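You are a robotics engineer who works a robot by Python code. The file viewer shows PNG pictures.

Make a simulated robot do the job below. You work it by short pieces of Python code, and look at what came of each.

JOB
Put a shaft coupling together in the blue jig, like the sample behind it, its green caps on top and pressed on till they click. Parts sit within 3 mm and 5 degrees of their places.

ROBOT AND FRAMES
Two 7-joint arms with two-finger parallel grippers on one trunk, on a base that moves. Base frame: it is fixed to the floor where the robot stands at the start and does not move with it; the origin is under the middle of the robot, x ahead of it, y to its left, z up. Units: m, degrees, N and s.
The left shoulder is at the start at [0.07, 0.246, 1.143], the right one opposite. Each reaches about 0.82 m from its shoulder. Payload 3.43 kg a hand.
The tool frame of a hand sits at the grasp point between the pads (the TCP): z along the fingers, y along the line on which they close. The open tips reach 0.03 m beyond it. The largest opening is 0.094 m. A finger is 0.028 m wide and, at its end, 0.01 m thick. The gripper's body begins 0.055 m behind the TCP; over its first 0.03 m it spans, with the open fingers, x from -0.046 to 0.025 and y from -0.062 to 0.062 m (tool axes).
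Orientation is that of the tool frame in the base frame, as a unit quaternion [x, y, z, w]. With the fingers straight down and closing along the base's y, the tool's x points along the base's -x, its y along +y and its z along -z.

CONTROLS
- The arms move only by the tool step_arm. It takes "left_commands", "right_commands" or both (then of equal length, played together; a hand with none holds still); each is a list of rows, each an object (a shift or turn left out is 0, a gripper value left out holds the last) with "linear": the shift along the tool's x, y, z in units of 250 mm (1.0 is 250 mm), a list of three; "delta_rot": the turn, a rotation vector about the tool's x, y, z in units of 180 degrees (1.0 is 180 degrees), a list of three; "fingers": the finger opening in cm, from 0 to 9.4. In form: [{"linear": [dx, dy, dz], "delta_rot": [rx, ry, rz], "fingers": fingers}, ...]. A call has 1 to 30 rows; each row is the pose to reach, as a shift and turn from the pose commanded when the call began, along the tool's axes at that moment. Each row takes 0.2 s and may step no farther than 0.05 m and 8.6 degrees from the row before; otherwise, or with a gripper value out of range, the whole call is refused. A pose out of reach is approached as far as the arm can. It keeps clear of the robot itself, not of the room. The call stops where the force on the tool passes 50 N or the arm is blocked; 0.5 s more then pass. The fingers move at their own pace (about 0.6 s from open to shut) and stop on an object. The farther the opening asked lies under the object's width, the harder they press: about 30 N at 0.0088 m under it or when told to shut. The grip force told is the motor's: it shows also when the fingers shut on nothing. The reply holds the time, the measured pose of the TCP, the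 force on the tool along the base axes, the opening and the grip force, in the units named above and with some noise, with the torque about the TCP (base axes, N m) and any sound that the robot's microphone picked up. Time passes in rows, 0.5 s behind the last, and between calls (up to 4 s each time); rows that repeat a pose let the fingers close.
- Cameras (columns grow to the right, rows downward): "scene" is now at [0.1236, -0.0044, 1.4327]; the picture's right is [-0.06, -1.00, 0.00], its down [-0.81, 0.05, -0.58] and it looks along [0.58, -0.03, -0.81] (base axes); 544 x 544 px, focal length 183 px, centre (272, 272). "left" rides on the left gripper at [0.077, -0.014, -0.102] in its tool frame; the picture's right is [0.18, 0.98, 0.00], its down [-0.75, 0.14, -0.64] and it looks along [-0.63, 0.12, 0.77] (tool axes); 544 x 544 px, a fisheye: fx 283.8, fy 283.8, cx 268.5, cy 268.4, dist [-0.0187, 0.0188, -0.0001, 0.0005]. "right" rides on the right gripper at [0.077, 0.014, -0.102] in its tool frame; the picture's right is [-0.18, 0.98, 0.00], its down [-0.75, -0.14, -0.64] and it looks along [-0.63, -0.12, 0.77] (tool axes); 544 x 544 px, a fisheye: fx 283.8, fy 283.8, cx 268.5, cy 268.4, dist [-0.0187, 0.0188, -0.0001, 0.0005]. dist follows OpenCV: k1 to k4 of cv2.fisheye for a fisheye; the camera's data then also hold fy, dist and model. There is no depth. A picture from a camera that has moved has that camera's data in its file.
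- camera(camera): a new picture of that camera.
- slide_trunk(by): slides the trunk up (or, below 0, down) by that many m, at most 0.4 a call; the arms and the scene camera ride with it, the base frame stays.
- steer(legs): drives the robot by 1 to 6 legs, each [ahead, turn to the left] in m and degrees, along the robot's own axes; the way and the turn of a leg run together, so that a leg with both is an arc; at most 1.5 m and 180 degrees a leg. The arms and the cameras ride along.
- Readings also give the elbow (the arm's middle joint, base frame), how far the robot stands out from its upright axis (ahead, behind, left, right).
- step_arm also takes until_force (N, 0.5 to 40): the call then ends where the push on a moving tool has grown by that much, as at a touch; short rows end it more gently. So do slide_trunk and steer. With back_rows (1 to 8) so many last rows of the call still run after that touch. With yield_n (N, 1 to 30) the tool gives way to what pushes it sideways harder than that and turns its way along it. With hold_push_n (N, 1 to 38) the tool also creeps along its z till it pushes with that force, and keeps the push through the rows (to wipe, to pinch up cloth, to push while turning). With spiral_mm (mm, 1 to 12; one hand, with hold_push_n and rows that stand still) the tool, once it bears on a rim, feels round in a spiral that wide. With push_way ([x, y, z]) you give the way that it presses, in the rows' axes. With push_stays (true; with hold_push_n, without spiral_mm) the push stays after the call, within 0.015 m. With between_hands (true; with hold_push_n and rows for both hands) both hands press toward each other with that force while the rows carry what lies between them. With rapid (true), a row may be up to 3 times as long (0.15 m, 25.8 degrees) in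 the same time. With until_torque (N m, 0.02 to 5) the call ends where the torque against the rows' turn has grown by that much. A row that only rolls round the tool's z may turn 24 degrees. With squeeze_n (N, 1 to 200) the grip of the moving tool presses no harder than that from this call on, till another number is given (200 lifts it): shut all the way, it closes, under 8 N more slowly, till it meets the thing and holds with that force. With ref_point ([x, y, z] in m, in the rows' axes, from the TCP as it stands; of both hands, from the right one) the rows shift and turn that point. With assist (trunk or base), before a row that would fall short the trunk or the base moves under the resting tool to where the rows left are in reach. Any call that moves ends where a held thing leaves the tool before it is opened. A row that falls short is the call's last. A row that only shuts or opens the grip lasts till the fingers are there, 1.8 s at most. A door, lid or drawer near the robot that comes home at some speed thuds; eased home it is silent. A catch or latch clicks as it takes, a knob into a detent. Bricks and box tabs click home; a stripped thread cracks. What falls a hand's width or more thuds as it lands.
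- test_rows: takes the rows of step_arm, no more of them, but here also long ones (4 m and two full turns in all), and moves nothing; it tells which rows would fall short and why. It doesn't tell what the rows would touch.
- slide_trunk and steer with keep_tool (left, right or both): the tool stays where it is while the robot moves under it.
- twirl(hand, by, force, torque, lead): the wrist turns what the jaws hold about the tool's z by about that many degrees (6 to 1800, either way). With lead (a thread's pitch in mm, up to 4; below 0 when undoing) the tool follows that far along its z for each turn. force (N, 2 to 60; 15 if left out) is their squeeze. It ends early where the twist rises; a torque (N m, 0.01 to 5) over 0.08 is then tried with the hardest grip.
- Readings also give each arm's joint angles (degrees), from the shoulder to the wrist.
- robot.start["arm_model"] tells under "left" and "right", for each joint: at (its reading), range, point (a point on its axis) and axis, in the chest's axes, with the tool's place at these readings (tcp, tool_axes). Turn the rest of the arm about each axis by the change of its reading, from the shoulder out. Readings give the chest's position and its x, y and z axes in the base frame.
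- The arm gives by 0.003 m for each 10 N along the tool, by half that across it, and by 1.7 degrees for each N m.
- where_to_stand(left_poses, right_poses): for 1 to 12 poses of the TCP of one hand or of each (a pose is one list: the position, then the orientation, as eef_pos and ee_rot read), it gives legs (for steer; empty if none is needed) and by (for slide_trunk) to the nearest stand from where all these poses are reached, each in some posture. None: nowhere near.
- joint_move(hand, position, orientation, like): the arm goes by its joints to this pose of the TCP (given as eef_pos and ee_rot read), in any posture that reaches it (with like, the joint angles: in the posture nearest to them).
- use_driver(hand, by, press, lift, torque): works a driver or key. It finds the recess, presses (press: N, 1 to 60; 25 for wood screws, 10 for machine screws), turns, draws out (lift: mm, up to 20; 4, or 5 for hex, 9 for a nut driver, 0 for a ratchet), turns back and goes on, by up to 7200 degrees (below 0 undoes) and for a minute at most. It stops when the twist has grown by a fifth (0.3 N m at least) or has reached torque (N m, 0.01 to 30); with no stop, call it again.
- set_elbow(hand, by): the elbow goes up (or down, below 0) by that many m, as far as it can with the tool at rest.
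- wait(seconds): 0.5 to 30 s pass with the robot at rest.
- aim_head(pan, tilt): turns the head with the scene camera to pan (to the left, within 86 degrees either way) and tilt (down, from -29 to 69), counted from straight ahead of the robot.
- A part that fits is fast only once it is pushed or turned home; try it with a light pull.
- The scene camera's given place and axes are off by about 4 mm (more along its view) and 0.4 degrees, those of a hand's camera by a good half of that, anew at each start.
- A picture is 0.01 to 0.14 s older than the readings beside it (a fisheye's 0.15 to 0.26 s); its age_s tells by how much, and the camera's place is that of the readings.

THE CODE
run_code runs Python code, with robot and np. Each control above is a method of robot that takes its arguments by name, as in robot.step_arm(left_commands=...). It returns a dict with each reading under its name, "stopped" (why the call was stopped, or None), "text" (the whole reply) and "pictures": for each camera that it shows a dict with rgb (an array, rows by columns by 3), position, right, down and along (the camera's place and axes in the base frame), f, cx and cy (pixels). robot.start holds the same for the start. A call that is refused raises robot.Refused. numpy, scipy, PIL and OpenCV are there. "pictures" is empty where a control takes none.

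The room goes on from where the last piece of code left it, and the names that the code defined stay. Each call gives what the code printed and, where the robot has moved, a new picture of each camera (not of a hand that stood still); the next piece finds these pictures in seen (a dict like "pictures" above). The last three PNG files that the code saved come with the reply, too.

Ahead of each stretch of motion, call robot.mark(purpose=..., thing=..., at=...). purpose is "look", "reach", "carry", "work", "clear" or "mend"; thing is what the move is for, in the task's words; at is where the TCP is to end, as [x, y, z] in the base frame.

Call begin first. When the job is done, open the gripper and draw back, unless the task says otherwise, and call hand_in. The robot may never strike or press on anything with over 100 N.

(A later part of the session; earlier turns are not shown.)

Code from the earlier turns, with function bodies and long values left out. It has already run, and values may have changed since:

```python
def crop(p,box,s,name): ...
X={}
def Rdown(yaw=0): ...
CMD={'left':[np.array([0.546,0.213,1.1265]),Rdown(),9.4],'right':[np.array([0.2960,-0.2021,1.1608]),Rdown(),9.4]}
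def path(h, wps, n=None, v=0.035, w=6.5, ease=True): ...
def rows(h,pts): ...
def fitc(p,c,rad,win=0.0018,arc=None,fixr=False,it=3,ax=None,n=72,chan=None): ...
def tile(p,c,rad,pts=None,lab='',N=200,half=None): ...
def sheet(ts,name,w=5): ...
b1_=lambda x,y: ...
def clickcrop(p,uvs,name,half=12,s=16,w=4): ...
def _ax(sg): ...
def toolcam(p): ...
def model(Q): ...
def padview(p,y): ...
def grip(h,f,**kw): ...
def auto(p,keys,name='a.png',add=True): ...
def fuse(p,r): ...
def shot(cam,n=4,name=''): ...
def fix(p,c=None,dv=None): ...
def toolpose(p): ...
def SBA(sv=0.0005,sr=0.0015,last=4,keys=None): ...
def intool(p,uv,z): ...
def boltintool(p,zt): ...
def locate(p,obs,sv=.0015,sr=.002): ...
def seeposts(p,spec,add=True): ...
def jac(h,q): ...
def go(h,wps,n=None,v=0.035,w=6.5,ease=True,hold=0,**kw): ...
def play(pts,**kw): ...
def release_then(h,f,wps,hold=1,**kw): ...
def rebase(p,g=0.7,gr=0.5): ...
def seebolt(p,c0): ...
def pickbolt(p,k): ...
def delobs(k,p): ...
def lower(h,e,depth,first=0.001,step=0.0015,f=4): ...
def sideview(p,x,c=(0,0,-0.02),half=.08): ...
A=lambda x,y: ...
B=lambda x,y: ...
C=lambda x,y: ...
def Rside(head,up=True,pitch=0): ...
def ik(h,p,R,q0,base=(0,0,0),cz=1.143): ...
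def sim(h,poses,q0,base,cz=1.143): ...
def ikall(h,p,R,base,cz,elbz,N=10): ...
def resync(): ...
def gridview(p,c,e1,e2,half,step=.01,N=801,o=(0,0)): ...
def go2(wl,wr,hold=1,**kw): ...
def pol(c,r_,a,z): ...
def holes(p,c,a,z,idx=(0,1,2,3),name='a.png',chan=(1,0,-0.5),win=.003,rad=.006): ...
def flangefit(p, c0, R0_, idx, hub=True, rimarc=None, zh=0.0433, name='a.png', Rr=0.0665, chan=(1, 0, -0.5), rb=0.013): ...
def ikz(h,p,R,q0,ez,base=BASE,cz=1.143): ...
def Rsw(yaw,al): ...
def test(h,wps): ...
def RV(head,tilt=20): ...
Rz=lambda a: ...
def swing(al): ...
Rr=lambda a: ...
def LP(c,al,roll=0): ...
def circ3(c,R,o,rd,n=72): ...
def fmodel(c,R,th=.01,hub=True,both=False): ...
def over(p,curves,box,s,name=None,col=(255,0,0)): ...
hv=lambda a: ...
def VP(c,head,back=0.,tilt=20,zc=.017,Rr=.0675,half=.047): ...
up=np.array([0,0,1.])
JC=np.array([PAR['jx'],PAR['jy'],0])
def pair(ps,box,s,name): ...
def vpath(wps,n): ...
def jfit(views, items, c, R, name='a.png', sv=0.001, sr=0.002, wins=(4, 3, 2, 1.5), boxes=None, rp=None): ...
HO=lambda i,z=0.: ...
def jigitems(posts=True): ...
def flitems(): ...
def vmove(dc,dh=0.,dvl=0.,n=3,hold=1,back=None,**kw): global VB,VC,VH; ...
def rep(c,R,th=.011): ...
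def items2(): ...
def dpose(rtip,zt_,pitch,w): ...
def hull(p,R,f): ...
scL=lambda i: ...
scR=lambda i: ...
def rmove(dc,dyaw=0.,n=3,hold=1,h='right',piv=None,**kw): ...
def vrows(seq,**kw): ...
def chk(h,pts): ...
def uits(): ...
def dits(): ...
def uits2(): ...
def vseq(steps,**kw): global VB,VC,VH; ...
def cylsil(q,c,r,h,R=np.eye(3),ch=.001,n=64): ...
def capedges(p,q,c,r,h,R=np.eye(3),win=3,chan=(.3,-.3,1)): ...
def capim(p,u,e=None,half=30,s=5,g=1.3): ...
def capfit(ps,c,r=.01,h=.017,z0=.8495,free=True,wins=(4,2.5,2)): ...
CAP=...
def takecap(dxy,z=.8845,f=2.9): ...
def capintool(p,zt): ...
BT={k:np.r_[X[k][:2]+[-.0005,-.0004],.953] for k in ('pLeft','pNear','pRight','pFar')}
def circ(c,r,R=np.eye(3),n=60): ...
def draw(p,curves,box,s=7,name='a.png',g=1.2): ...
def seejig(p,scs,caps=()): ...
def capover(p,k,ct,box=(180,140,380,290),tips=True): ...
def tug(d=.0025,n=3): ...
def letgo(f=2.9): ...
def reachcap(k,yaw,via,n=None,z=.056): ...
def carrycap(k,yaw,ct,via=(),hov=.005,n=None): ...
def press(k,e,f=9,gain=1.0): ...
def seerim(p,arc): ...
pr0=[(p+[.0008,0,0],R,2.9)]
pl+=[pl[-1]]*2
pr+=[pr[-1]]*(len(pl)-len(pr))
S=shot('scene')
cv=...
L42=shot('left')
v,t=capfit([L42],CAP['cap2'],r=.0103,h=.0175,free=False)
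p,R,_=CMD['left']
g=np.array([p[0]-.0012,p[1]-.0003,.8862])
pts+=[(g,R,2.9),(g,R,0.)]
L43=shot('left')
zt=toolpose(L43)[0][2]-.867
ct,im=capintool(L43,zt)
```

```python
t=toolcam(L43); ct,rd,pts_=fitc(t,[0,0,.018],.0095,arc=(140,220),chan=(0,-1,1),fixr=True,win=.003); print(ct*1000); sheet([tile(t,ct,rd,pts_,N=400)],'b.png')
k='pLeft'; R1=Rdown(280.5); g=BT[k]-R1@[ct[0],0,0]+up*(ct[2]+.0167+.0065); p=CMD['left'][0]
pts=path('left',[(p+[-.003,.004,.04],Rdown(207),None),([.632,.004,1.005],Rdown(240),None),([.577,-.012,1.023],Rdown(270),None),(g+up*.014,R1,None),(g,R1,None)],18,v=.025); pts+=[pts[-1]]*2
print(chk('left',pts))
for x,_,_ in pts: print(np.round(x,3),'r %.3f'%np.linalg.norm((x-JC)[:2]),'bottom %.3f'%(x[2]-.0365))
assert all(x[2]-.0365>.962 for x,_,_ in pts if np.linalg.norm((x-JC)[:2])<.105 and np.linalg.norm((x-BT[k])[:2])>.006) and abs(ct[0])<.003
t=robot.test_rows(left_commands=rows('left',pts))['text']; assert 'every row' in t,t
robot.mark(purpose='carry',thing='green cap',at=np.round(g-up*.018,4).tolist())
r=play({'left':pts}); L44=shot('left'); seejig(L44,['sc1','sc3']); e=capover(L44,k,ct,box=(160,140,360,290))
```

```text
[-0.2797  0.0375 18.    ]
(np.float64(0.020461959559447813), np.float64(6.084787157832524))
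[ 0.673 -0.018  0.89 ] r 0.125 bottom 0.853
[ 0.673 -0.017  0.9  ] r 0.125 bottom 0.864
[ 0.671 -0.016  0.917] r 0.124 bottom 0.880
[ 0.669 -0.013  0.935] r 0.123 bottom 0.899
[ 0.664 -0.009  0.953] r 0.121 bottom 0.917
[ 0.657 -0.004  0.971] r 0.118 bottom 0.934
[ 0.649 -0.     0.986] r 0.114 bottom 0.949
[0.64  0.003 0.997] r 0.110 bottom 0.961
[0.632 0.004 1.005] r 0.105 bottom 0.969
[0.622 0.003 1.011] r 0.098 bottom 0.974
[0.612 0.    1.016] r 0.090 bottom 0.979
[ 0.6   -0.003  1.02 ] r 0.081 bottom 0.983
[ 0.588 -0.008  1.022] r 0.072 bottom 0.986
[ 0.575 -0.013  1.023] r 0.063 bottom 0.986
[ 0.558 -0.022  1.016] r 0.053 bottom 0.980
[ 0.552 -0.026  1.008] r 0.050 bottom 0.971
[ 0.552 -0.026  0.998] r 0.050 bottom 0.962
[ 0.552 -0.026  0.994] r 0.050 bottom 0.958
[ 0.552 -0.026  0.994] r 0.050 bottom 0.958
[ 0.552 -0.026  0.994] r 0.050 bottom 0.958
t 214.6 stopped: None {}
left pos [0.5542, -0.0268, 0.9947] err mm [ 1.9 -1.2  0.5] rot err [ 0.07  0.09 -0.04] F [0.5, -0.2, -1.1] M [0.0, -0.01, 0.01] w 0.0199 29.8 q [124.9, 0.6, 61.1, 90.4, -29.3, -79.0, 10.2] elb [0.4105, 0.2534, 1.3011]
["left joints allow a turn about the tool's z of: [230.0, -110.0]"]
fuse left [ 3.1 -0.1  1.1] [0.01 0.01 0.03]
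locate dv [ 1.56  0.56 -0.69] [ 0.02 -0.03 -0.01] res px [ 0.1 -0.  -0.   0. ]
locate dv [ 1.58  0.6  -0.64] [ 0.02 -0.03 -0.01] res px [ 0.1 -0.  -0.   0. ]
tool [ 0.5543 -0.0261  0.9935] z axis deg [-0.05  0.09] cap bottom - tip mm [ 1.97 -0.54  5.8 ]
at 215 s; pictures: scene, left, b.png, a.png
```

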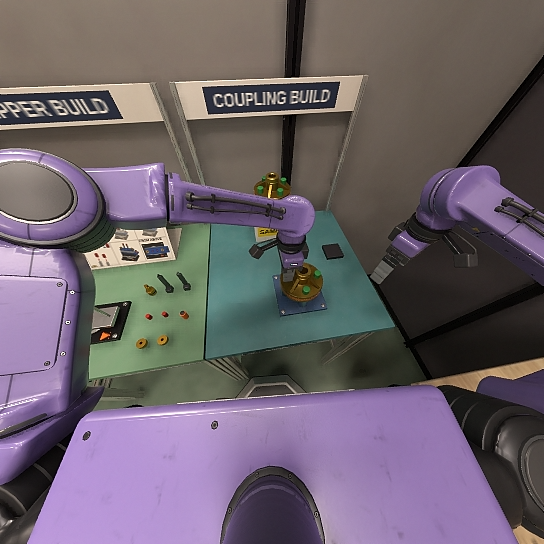

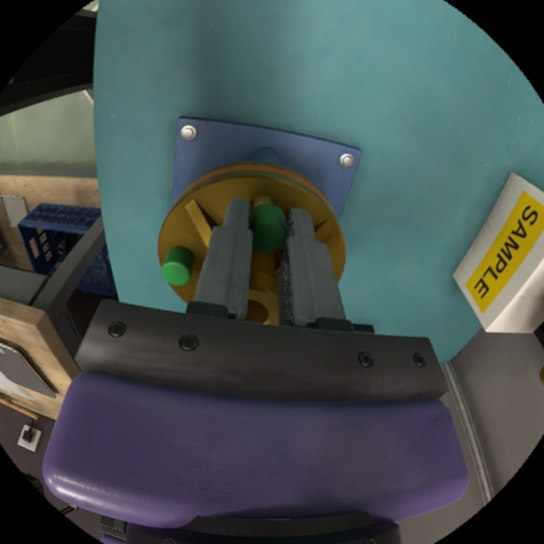

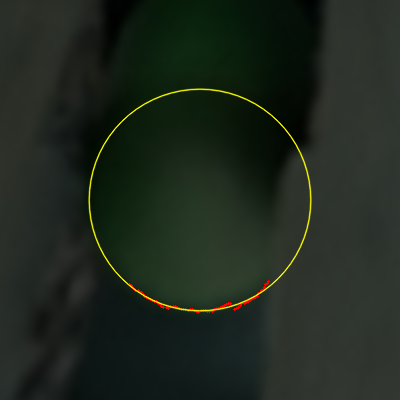

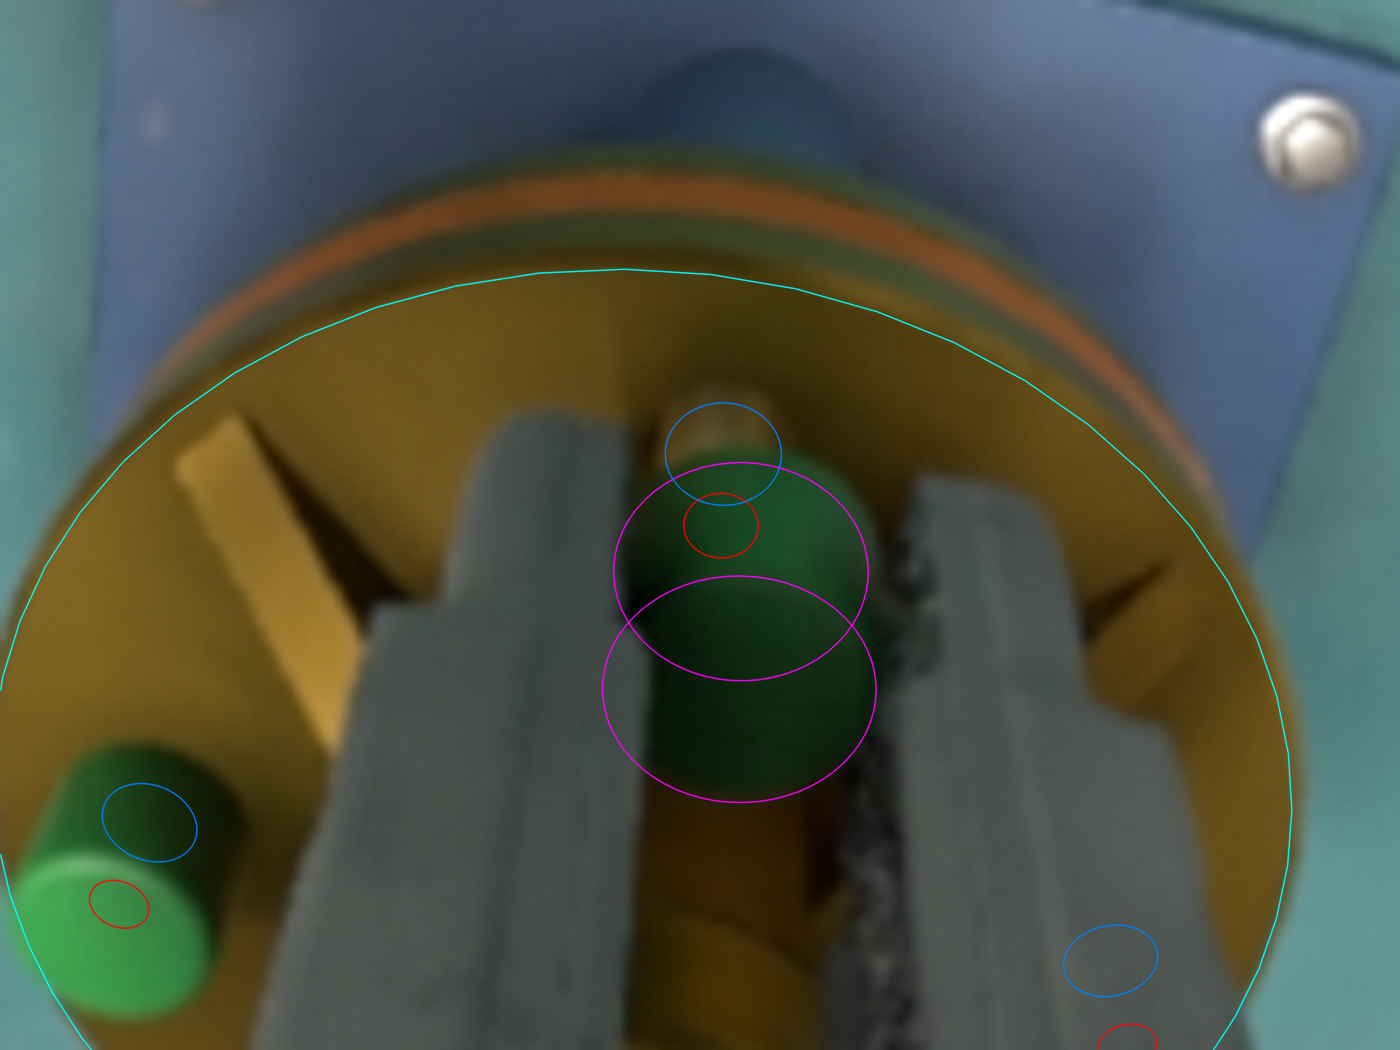

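```python
h='left'; e=np.array([.0024,-.0003,.0058]); p,R,fg=CMD[h]; p=p-[e[0],e[1],0]
robot.mark(purpose='work',thing='green cap',at=np.round(p-up*(e[2]+.0125),4).tolist())
zs=[.0008,.002]+list(np.linspace(.004,e[2]+.0127+.0045,8))
r=play({h:[(p-up*z,R,fg) for z in zs]},until_force=9)
if r.get('heard')=='snap':
    p,R,f=CMD[h]; pts=[(p+up*.0026*(i+1)/3,R,f) for i in range(3)]; r=play({h:pts+[pts[-1]]*2})
L45=shot('left'); seejig(L45,['sc1','sc3']); e=capover(L45,'pLeft',ct,box=(160,140,360,290))
```

```text
t 217.2 stopped: stopped in row 10 (left hand): the force on the tool changed by as much as was asked; the commanded pose now lies on the row's line, as far along as the tool got {'heard': 'snap'}
left pos [0.5517, -0.0261, 0.9774] err mm [ 1.8 -0.8  0. ] rot err [-0.07 -0.09 -0.11] F [1.3, 1.0, 1.7] M [0.0, 0.0, 0.03] w 0.0199 29.9 q [124.0, 0.0, 59.8, 91.3, -31.2, -76.1, 10.0] elb [0.4123, 0.2541, 1.2952]
["left joints allow a turn about the tool's z of: [230.0, -100.0]", 'heard: snap', "stopped in row 10 (left hand): the force on the tool changed by as much as was asked; the commanded pose now lies on the row's line, as far along as the tool got"]
t 218.2 stopped: None {}
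left pos [0.5516, -0.0261, 0.9775] err mm [ 1.7 -0.8 -2.5] rot err [-0.15 -0.18 -0.11] F [1.8, 0.2, -5.4] M [0.0, -0.03, -0.01] w 0.0199 30.0 q [124.2, 0.1, 59.8, 91.6, -31.3, -75.9, 10.0] elb [0.4159, 0.2544, 1.2988]
["left joints allow a turn about the tool's z of: [230.0, -100.0]"]
fuse left [ 0.8  0.3 -2. ] [-0.17  0.   -0.05]
locate dv [ 0.86  0.4  -1.97] [ 0.02 -0.01  0.01] res px [ 0.1  0.  -0.  -0. ]
locate dv [ 0.86  0.47 -1.96] [ 0.02 -0.01  0.01] res px [ 0.1  0.  -0.  -0. ]
tool [ 0.5521 -0.0257  0.9765] z axis deg [ 0.19 -0.04] cap bottom - tip mm [ -0.04  -0.22 -11.2 ]
at 218 s; pictures: scene, left, a.png
```

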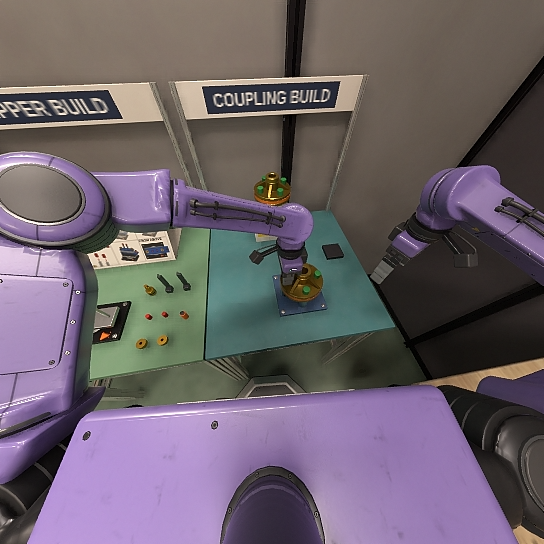

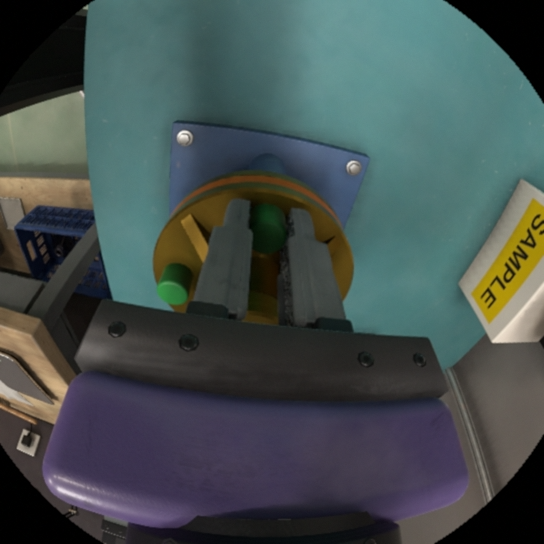

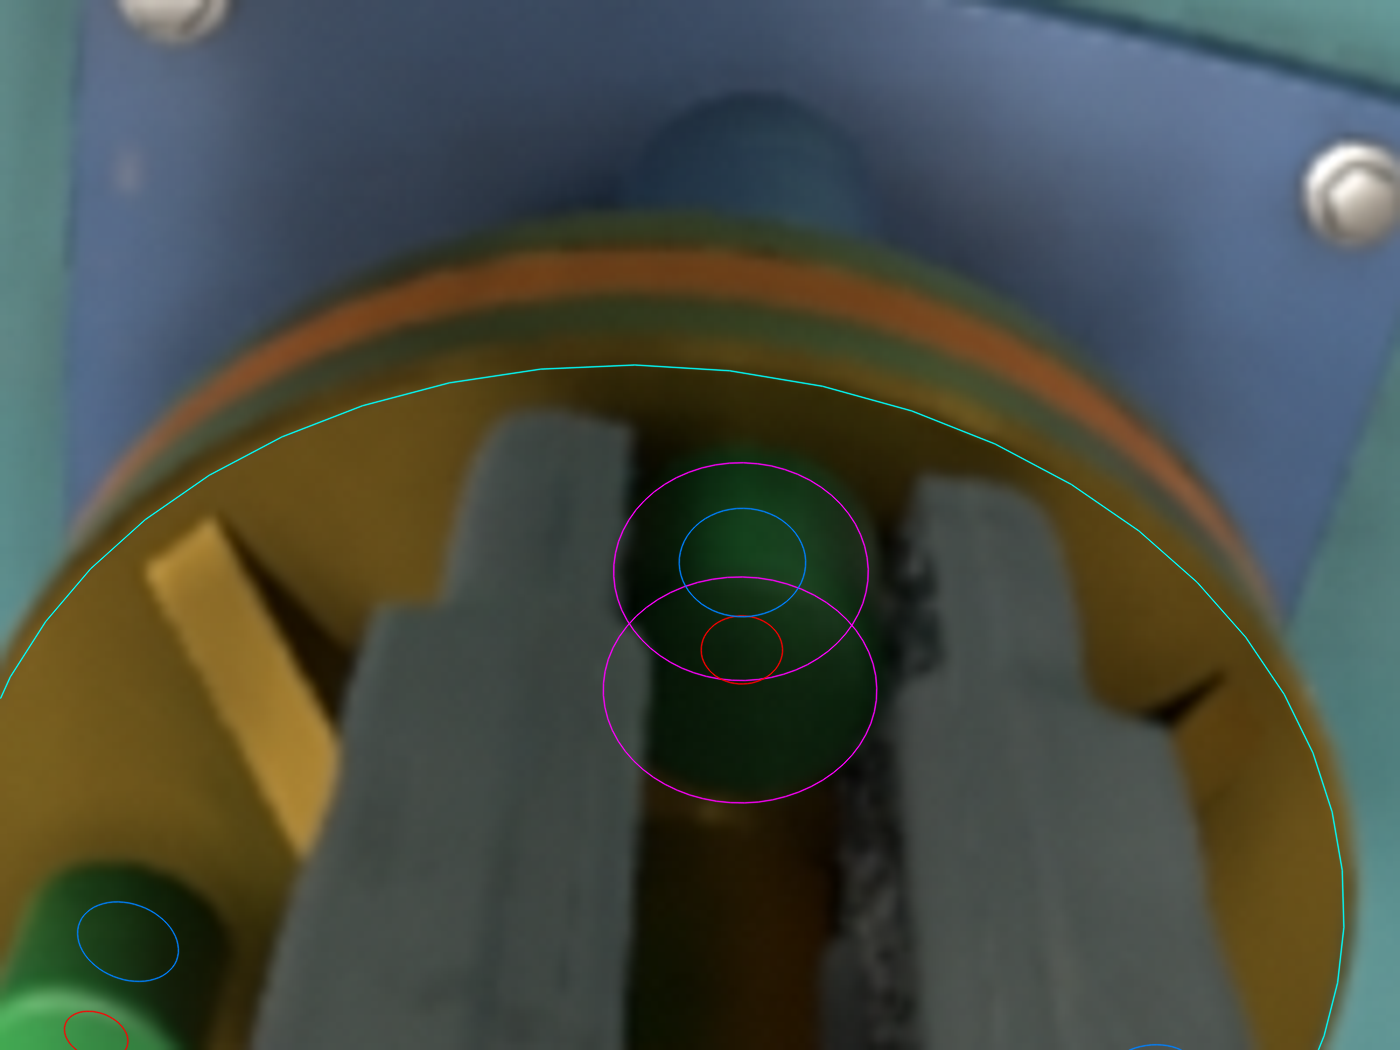

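```python
p,R,_=CMD['left']; robot.mark(purpose='clear',thing='shaft coupling',at=[.54,.06,1.14])
pts=release_then('left',2.9,[(p+[0,.003,.028],None,None),([.549,0.,1.055],None,4.),([.54,.06,1.14],None,9.4)],hold=1,v=.03)
pts[0]=(pts[0][0],pts[0][1],2.9); print(chk('left',pts))
t=robot.test_rows(left_commands=rows('left',pts))['text']; assert 'every row' in t,t
r=play({'left':pts}); L46=shot('left'); S=shot('scene'); R70=shot('right')
crop(L46,(190,160,350,320),6,'a.png'); crop(S,(235,160,355,325),6,'b.png')
```

```text
(np.float64(0.02611026281879367), np.float64(0.0))
t 221.4 stopped: None {}
left pos [0.5411, 0.0582, 1.1405] err mm [ 1.1 -1.8  0.5] rot err [-0.19  0.31 -0.04] F [0.5, -0.2, 0.4] M [0.02, 0.02, 0.0] w 0.0941 0.1 q [140.2, 17.3, 64.4, 95.5, -12.6, -98.5, 9.1] elb [0.349, 0.3325, 1.3537]
["left joints allow a turn about the tool's z of: [240.0, -200.0]"]
fuse left [ 0.9 -1.8  0.2] [-0.13  0.06  0.02]
fuse right [-0.7  0.7  0.9] [-0.1   0.04 -0.09]
at 221 s; pictures: scene, left, a.png, b.png
```

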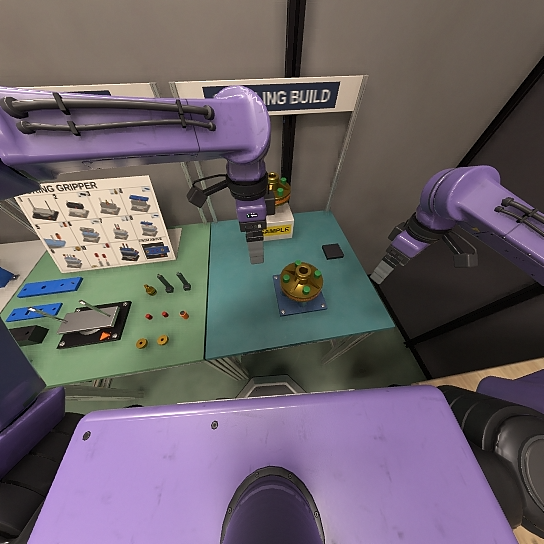

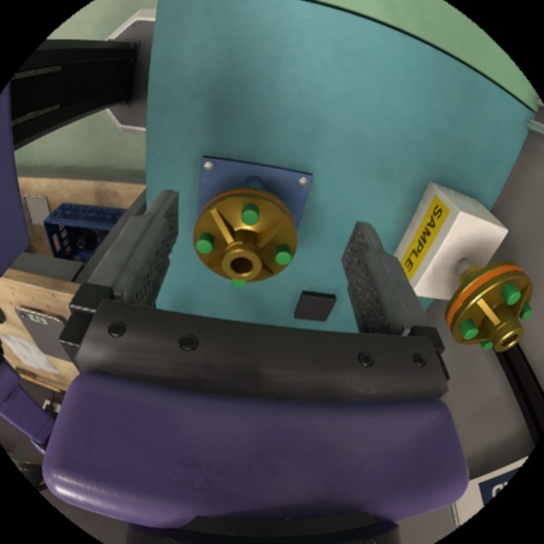

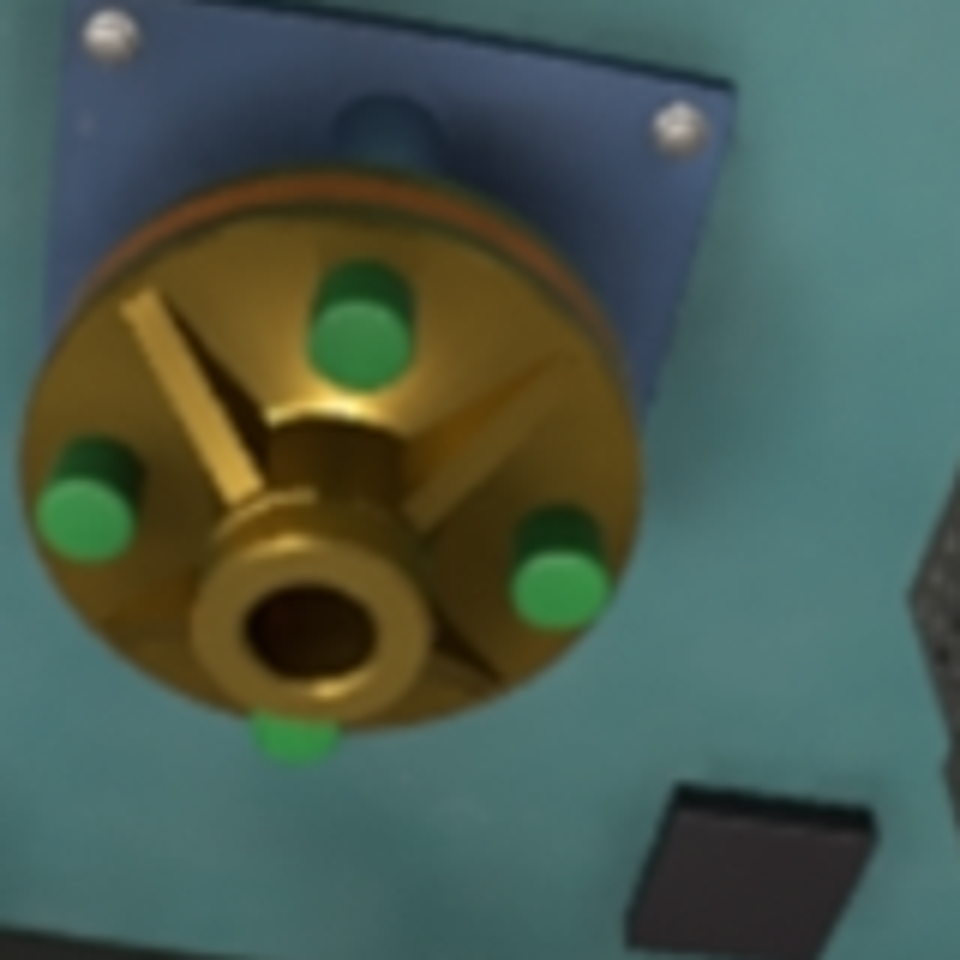

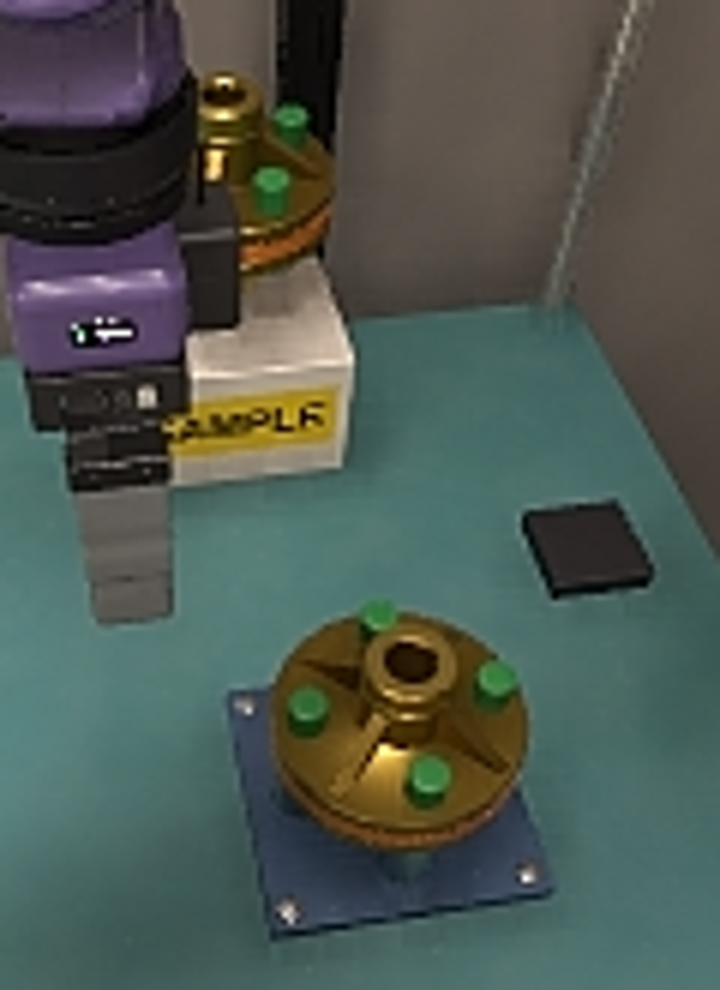

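```python
seejig(L46,['sc1','sc3'])
cv=[(circ(JC+up*.9400,.0675),(0,255,255))]
for k in BT:
    b=np.r_[X[k][:2],.941]; cv+=[(circ(b,.01),(255,0,255)),(circ(b+up*.017,.01),(255,0,0))]
    c,rd,pts_=fitc(L46,b+up*.017,.0098,chan=(.5,-1,.5),fixr=True,win=.002); print(k,np.round((c-b)[:2]*1000,1))
draw(L46,cv,(180,160,340,310),7)
p0=robot.start['pictures']['scene']
sheet([p0['rgb'],S['rgb']],'b.png'); crop(L46,(430,240,544,370),7,'c.png')
```

```text
locate dv [ 1.27 -1.3  -0.51] [-0.03 -0.04 -0.  ] res px [ 0.2 -0.  -0.2  0.1]
locate dv [ 1.23 -1.3  -0.53] [-0.03 -0.04 -0.  ] res px [ 0.2 -0.  -0.2  0.1]
pLeft [-0.4 -0.1]
pNear [-0.5 -1.3]
pRight [-0.1 -1.2]
pFar [ 0.1 -1. ]
at 221 s; pictures: a.png, b.png, c.png
```

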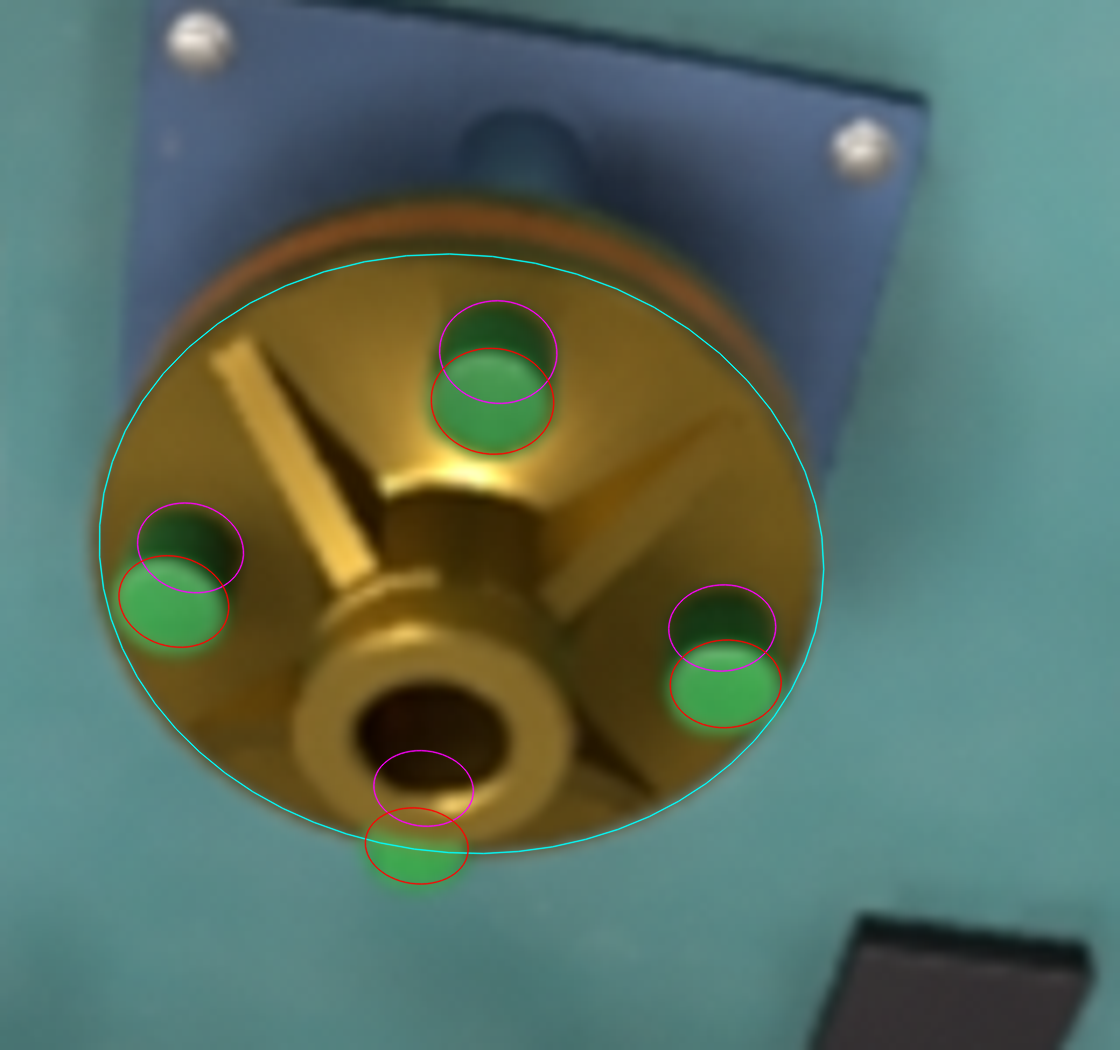

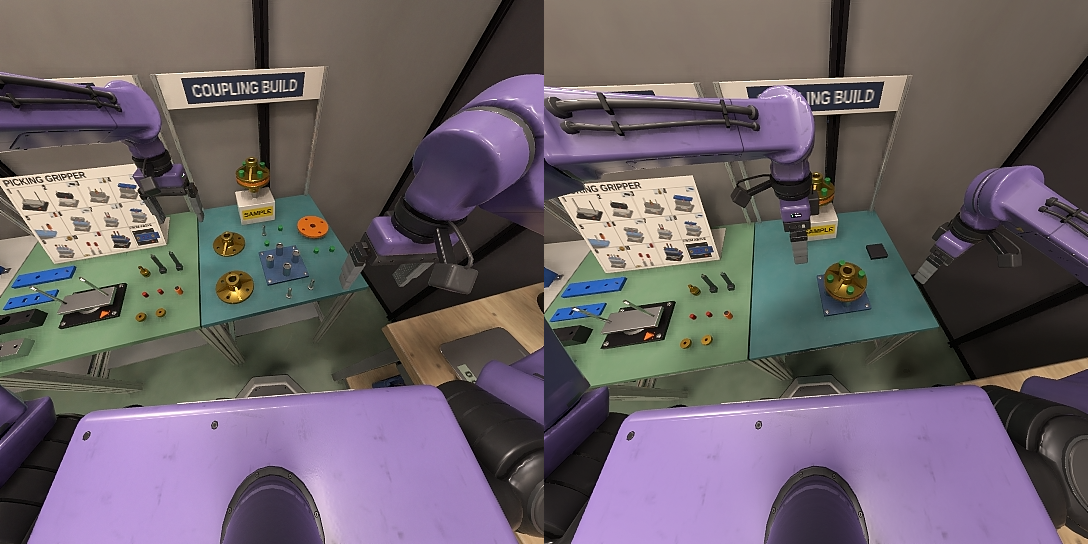

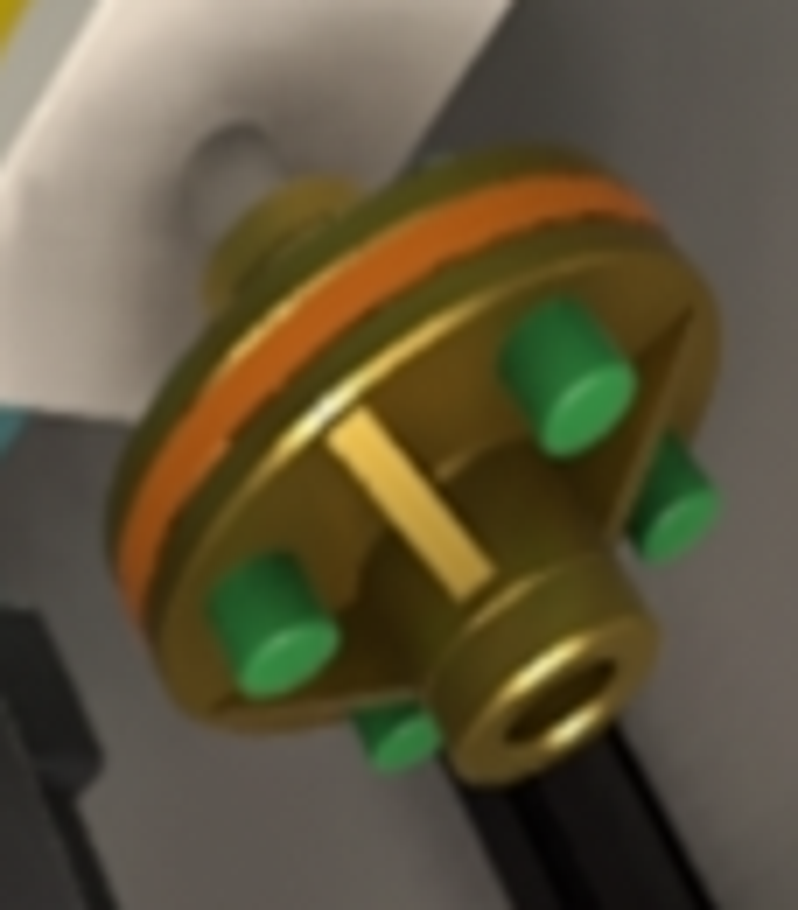

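Request:
hand_in()

```text
Handed in.
```

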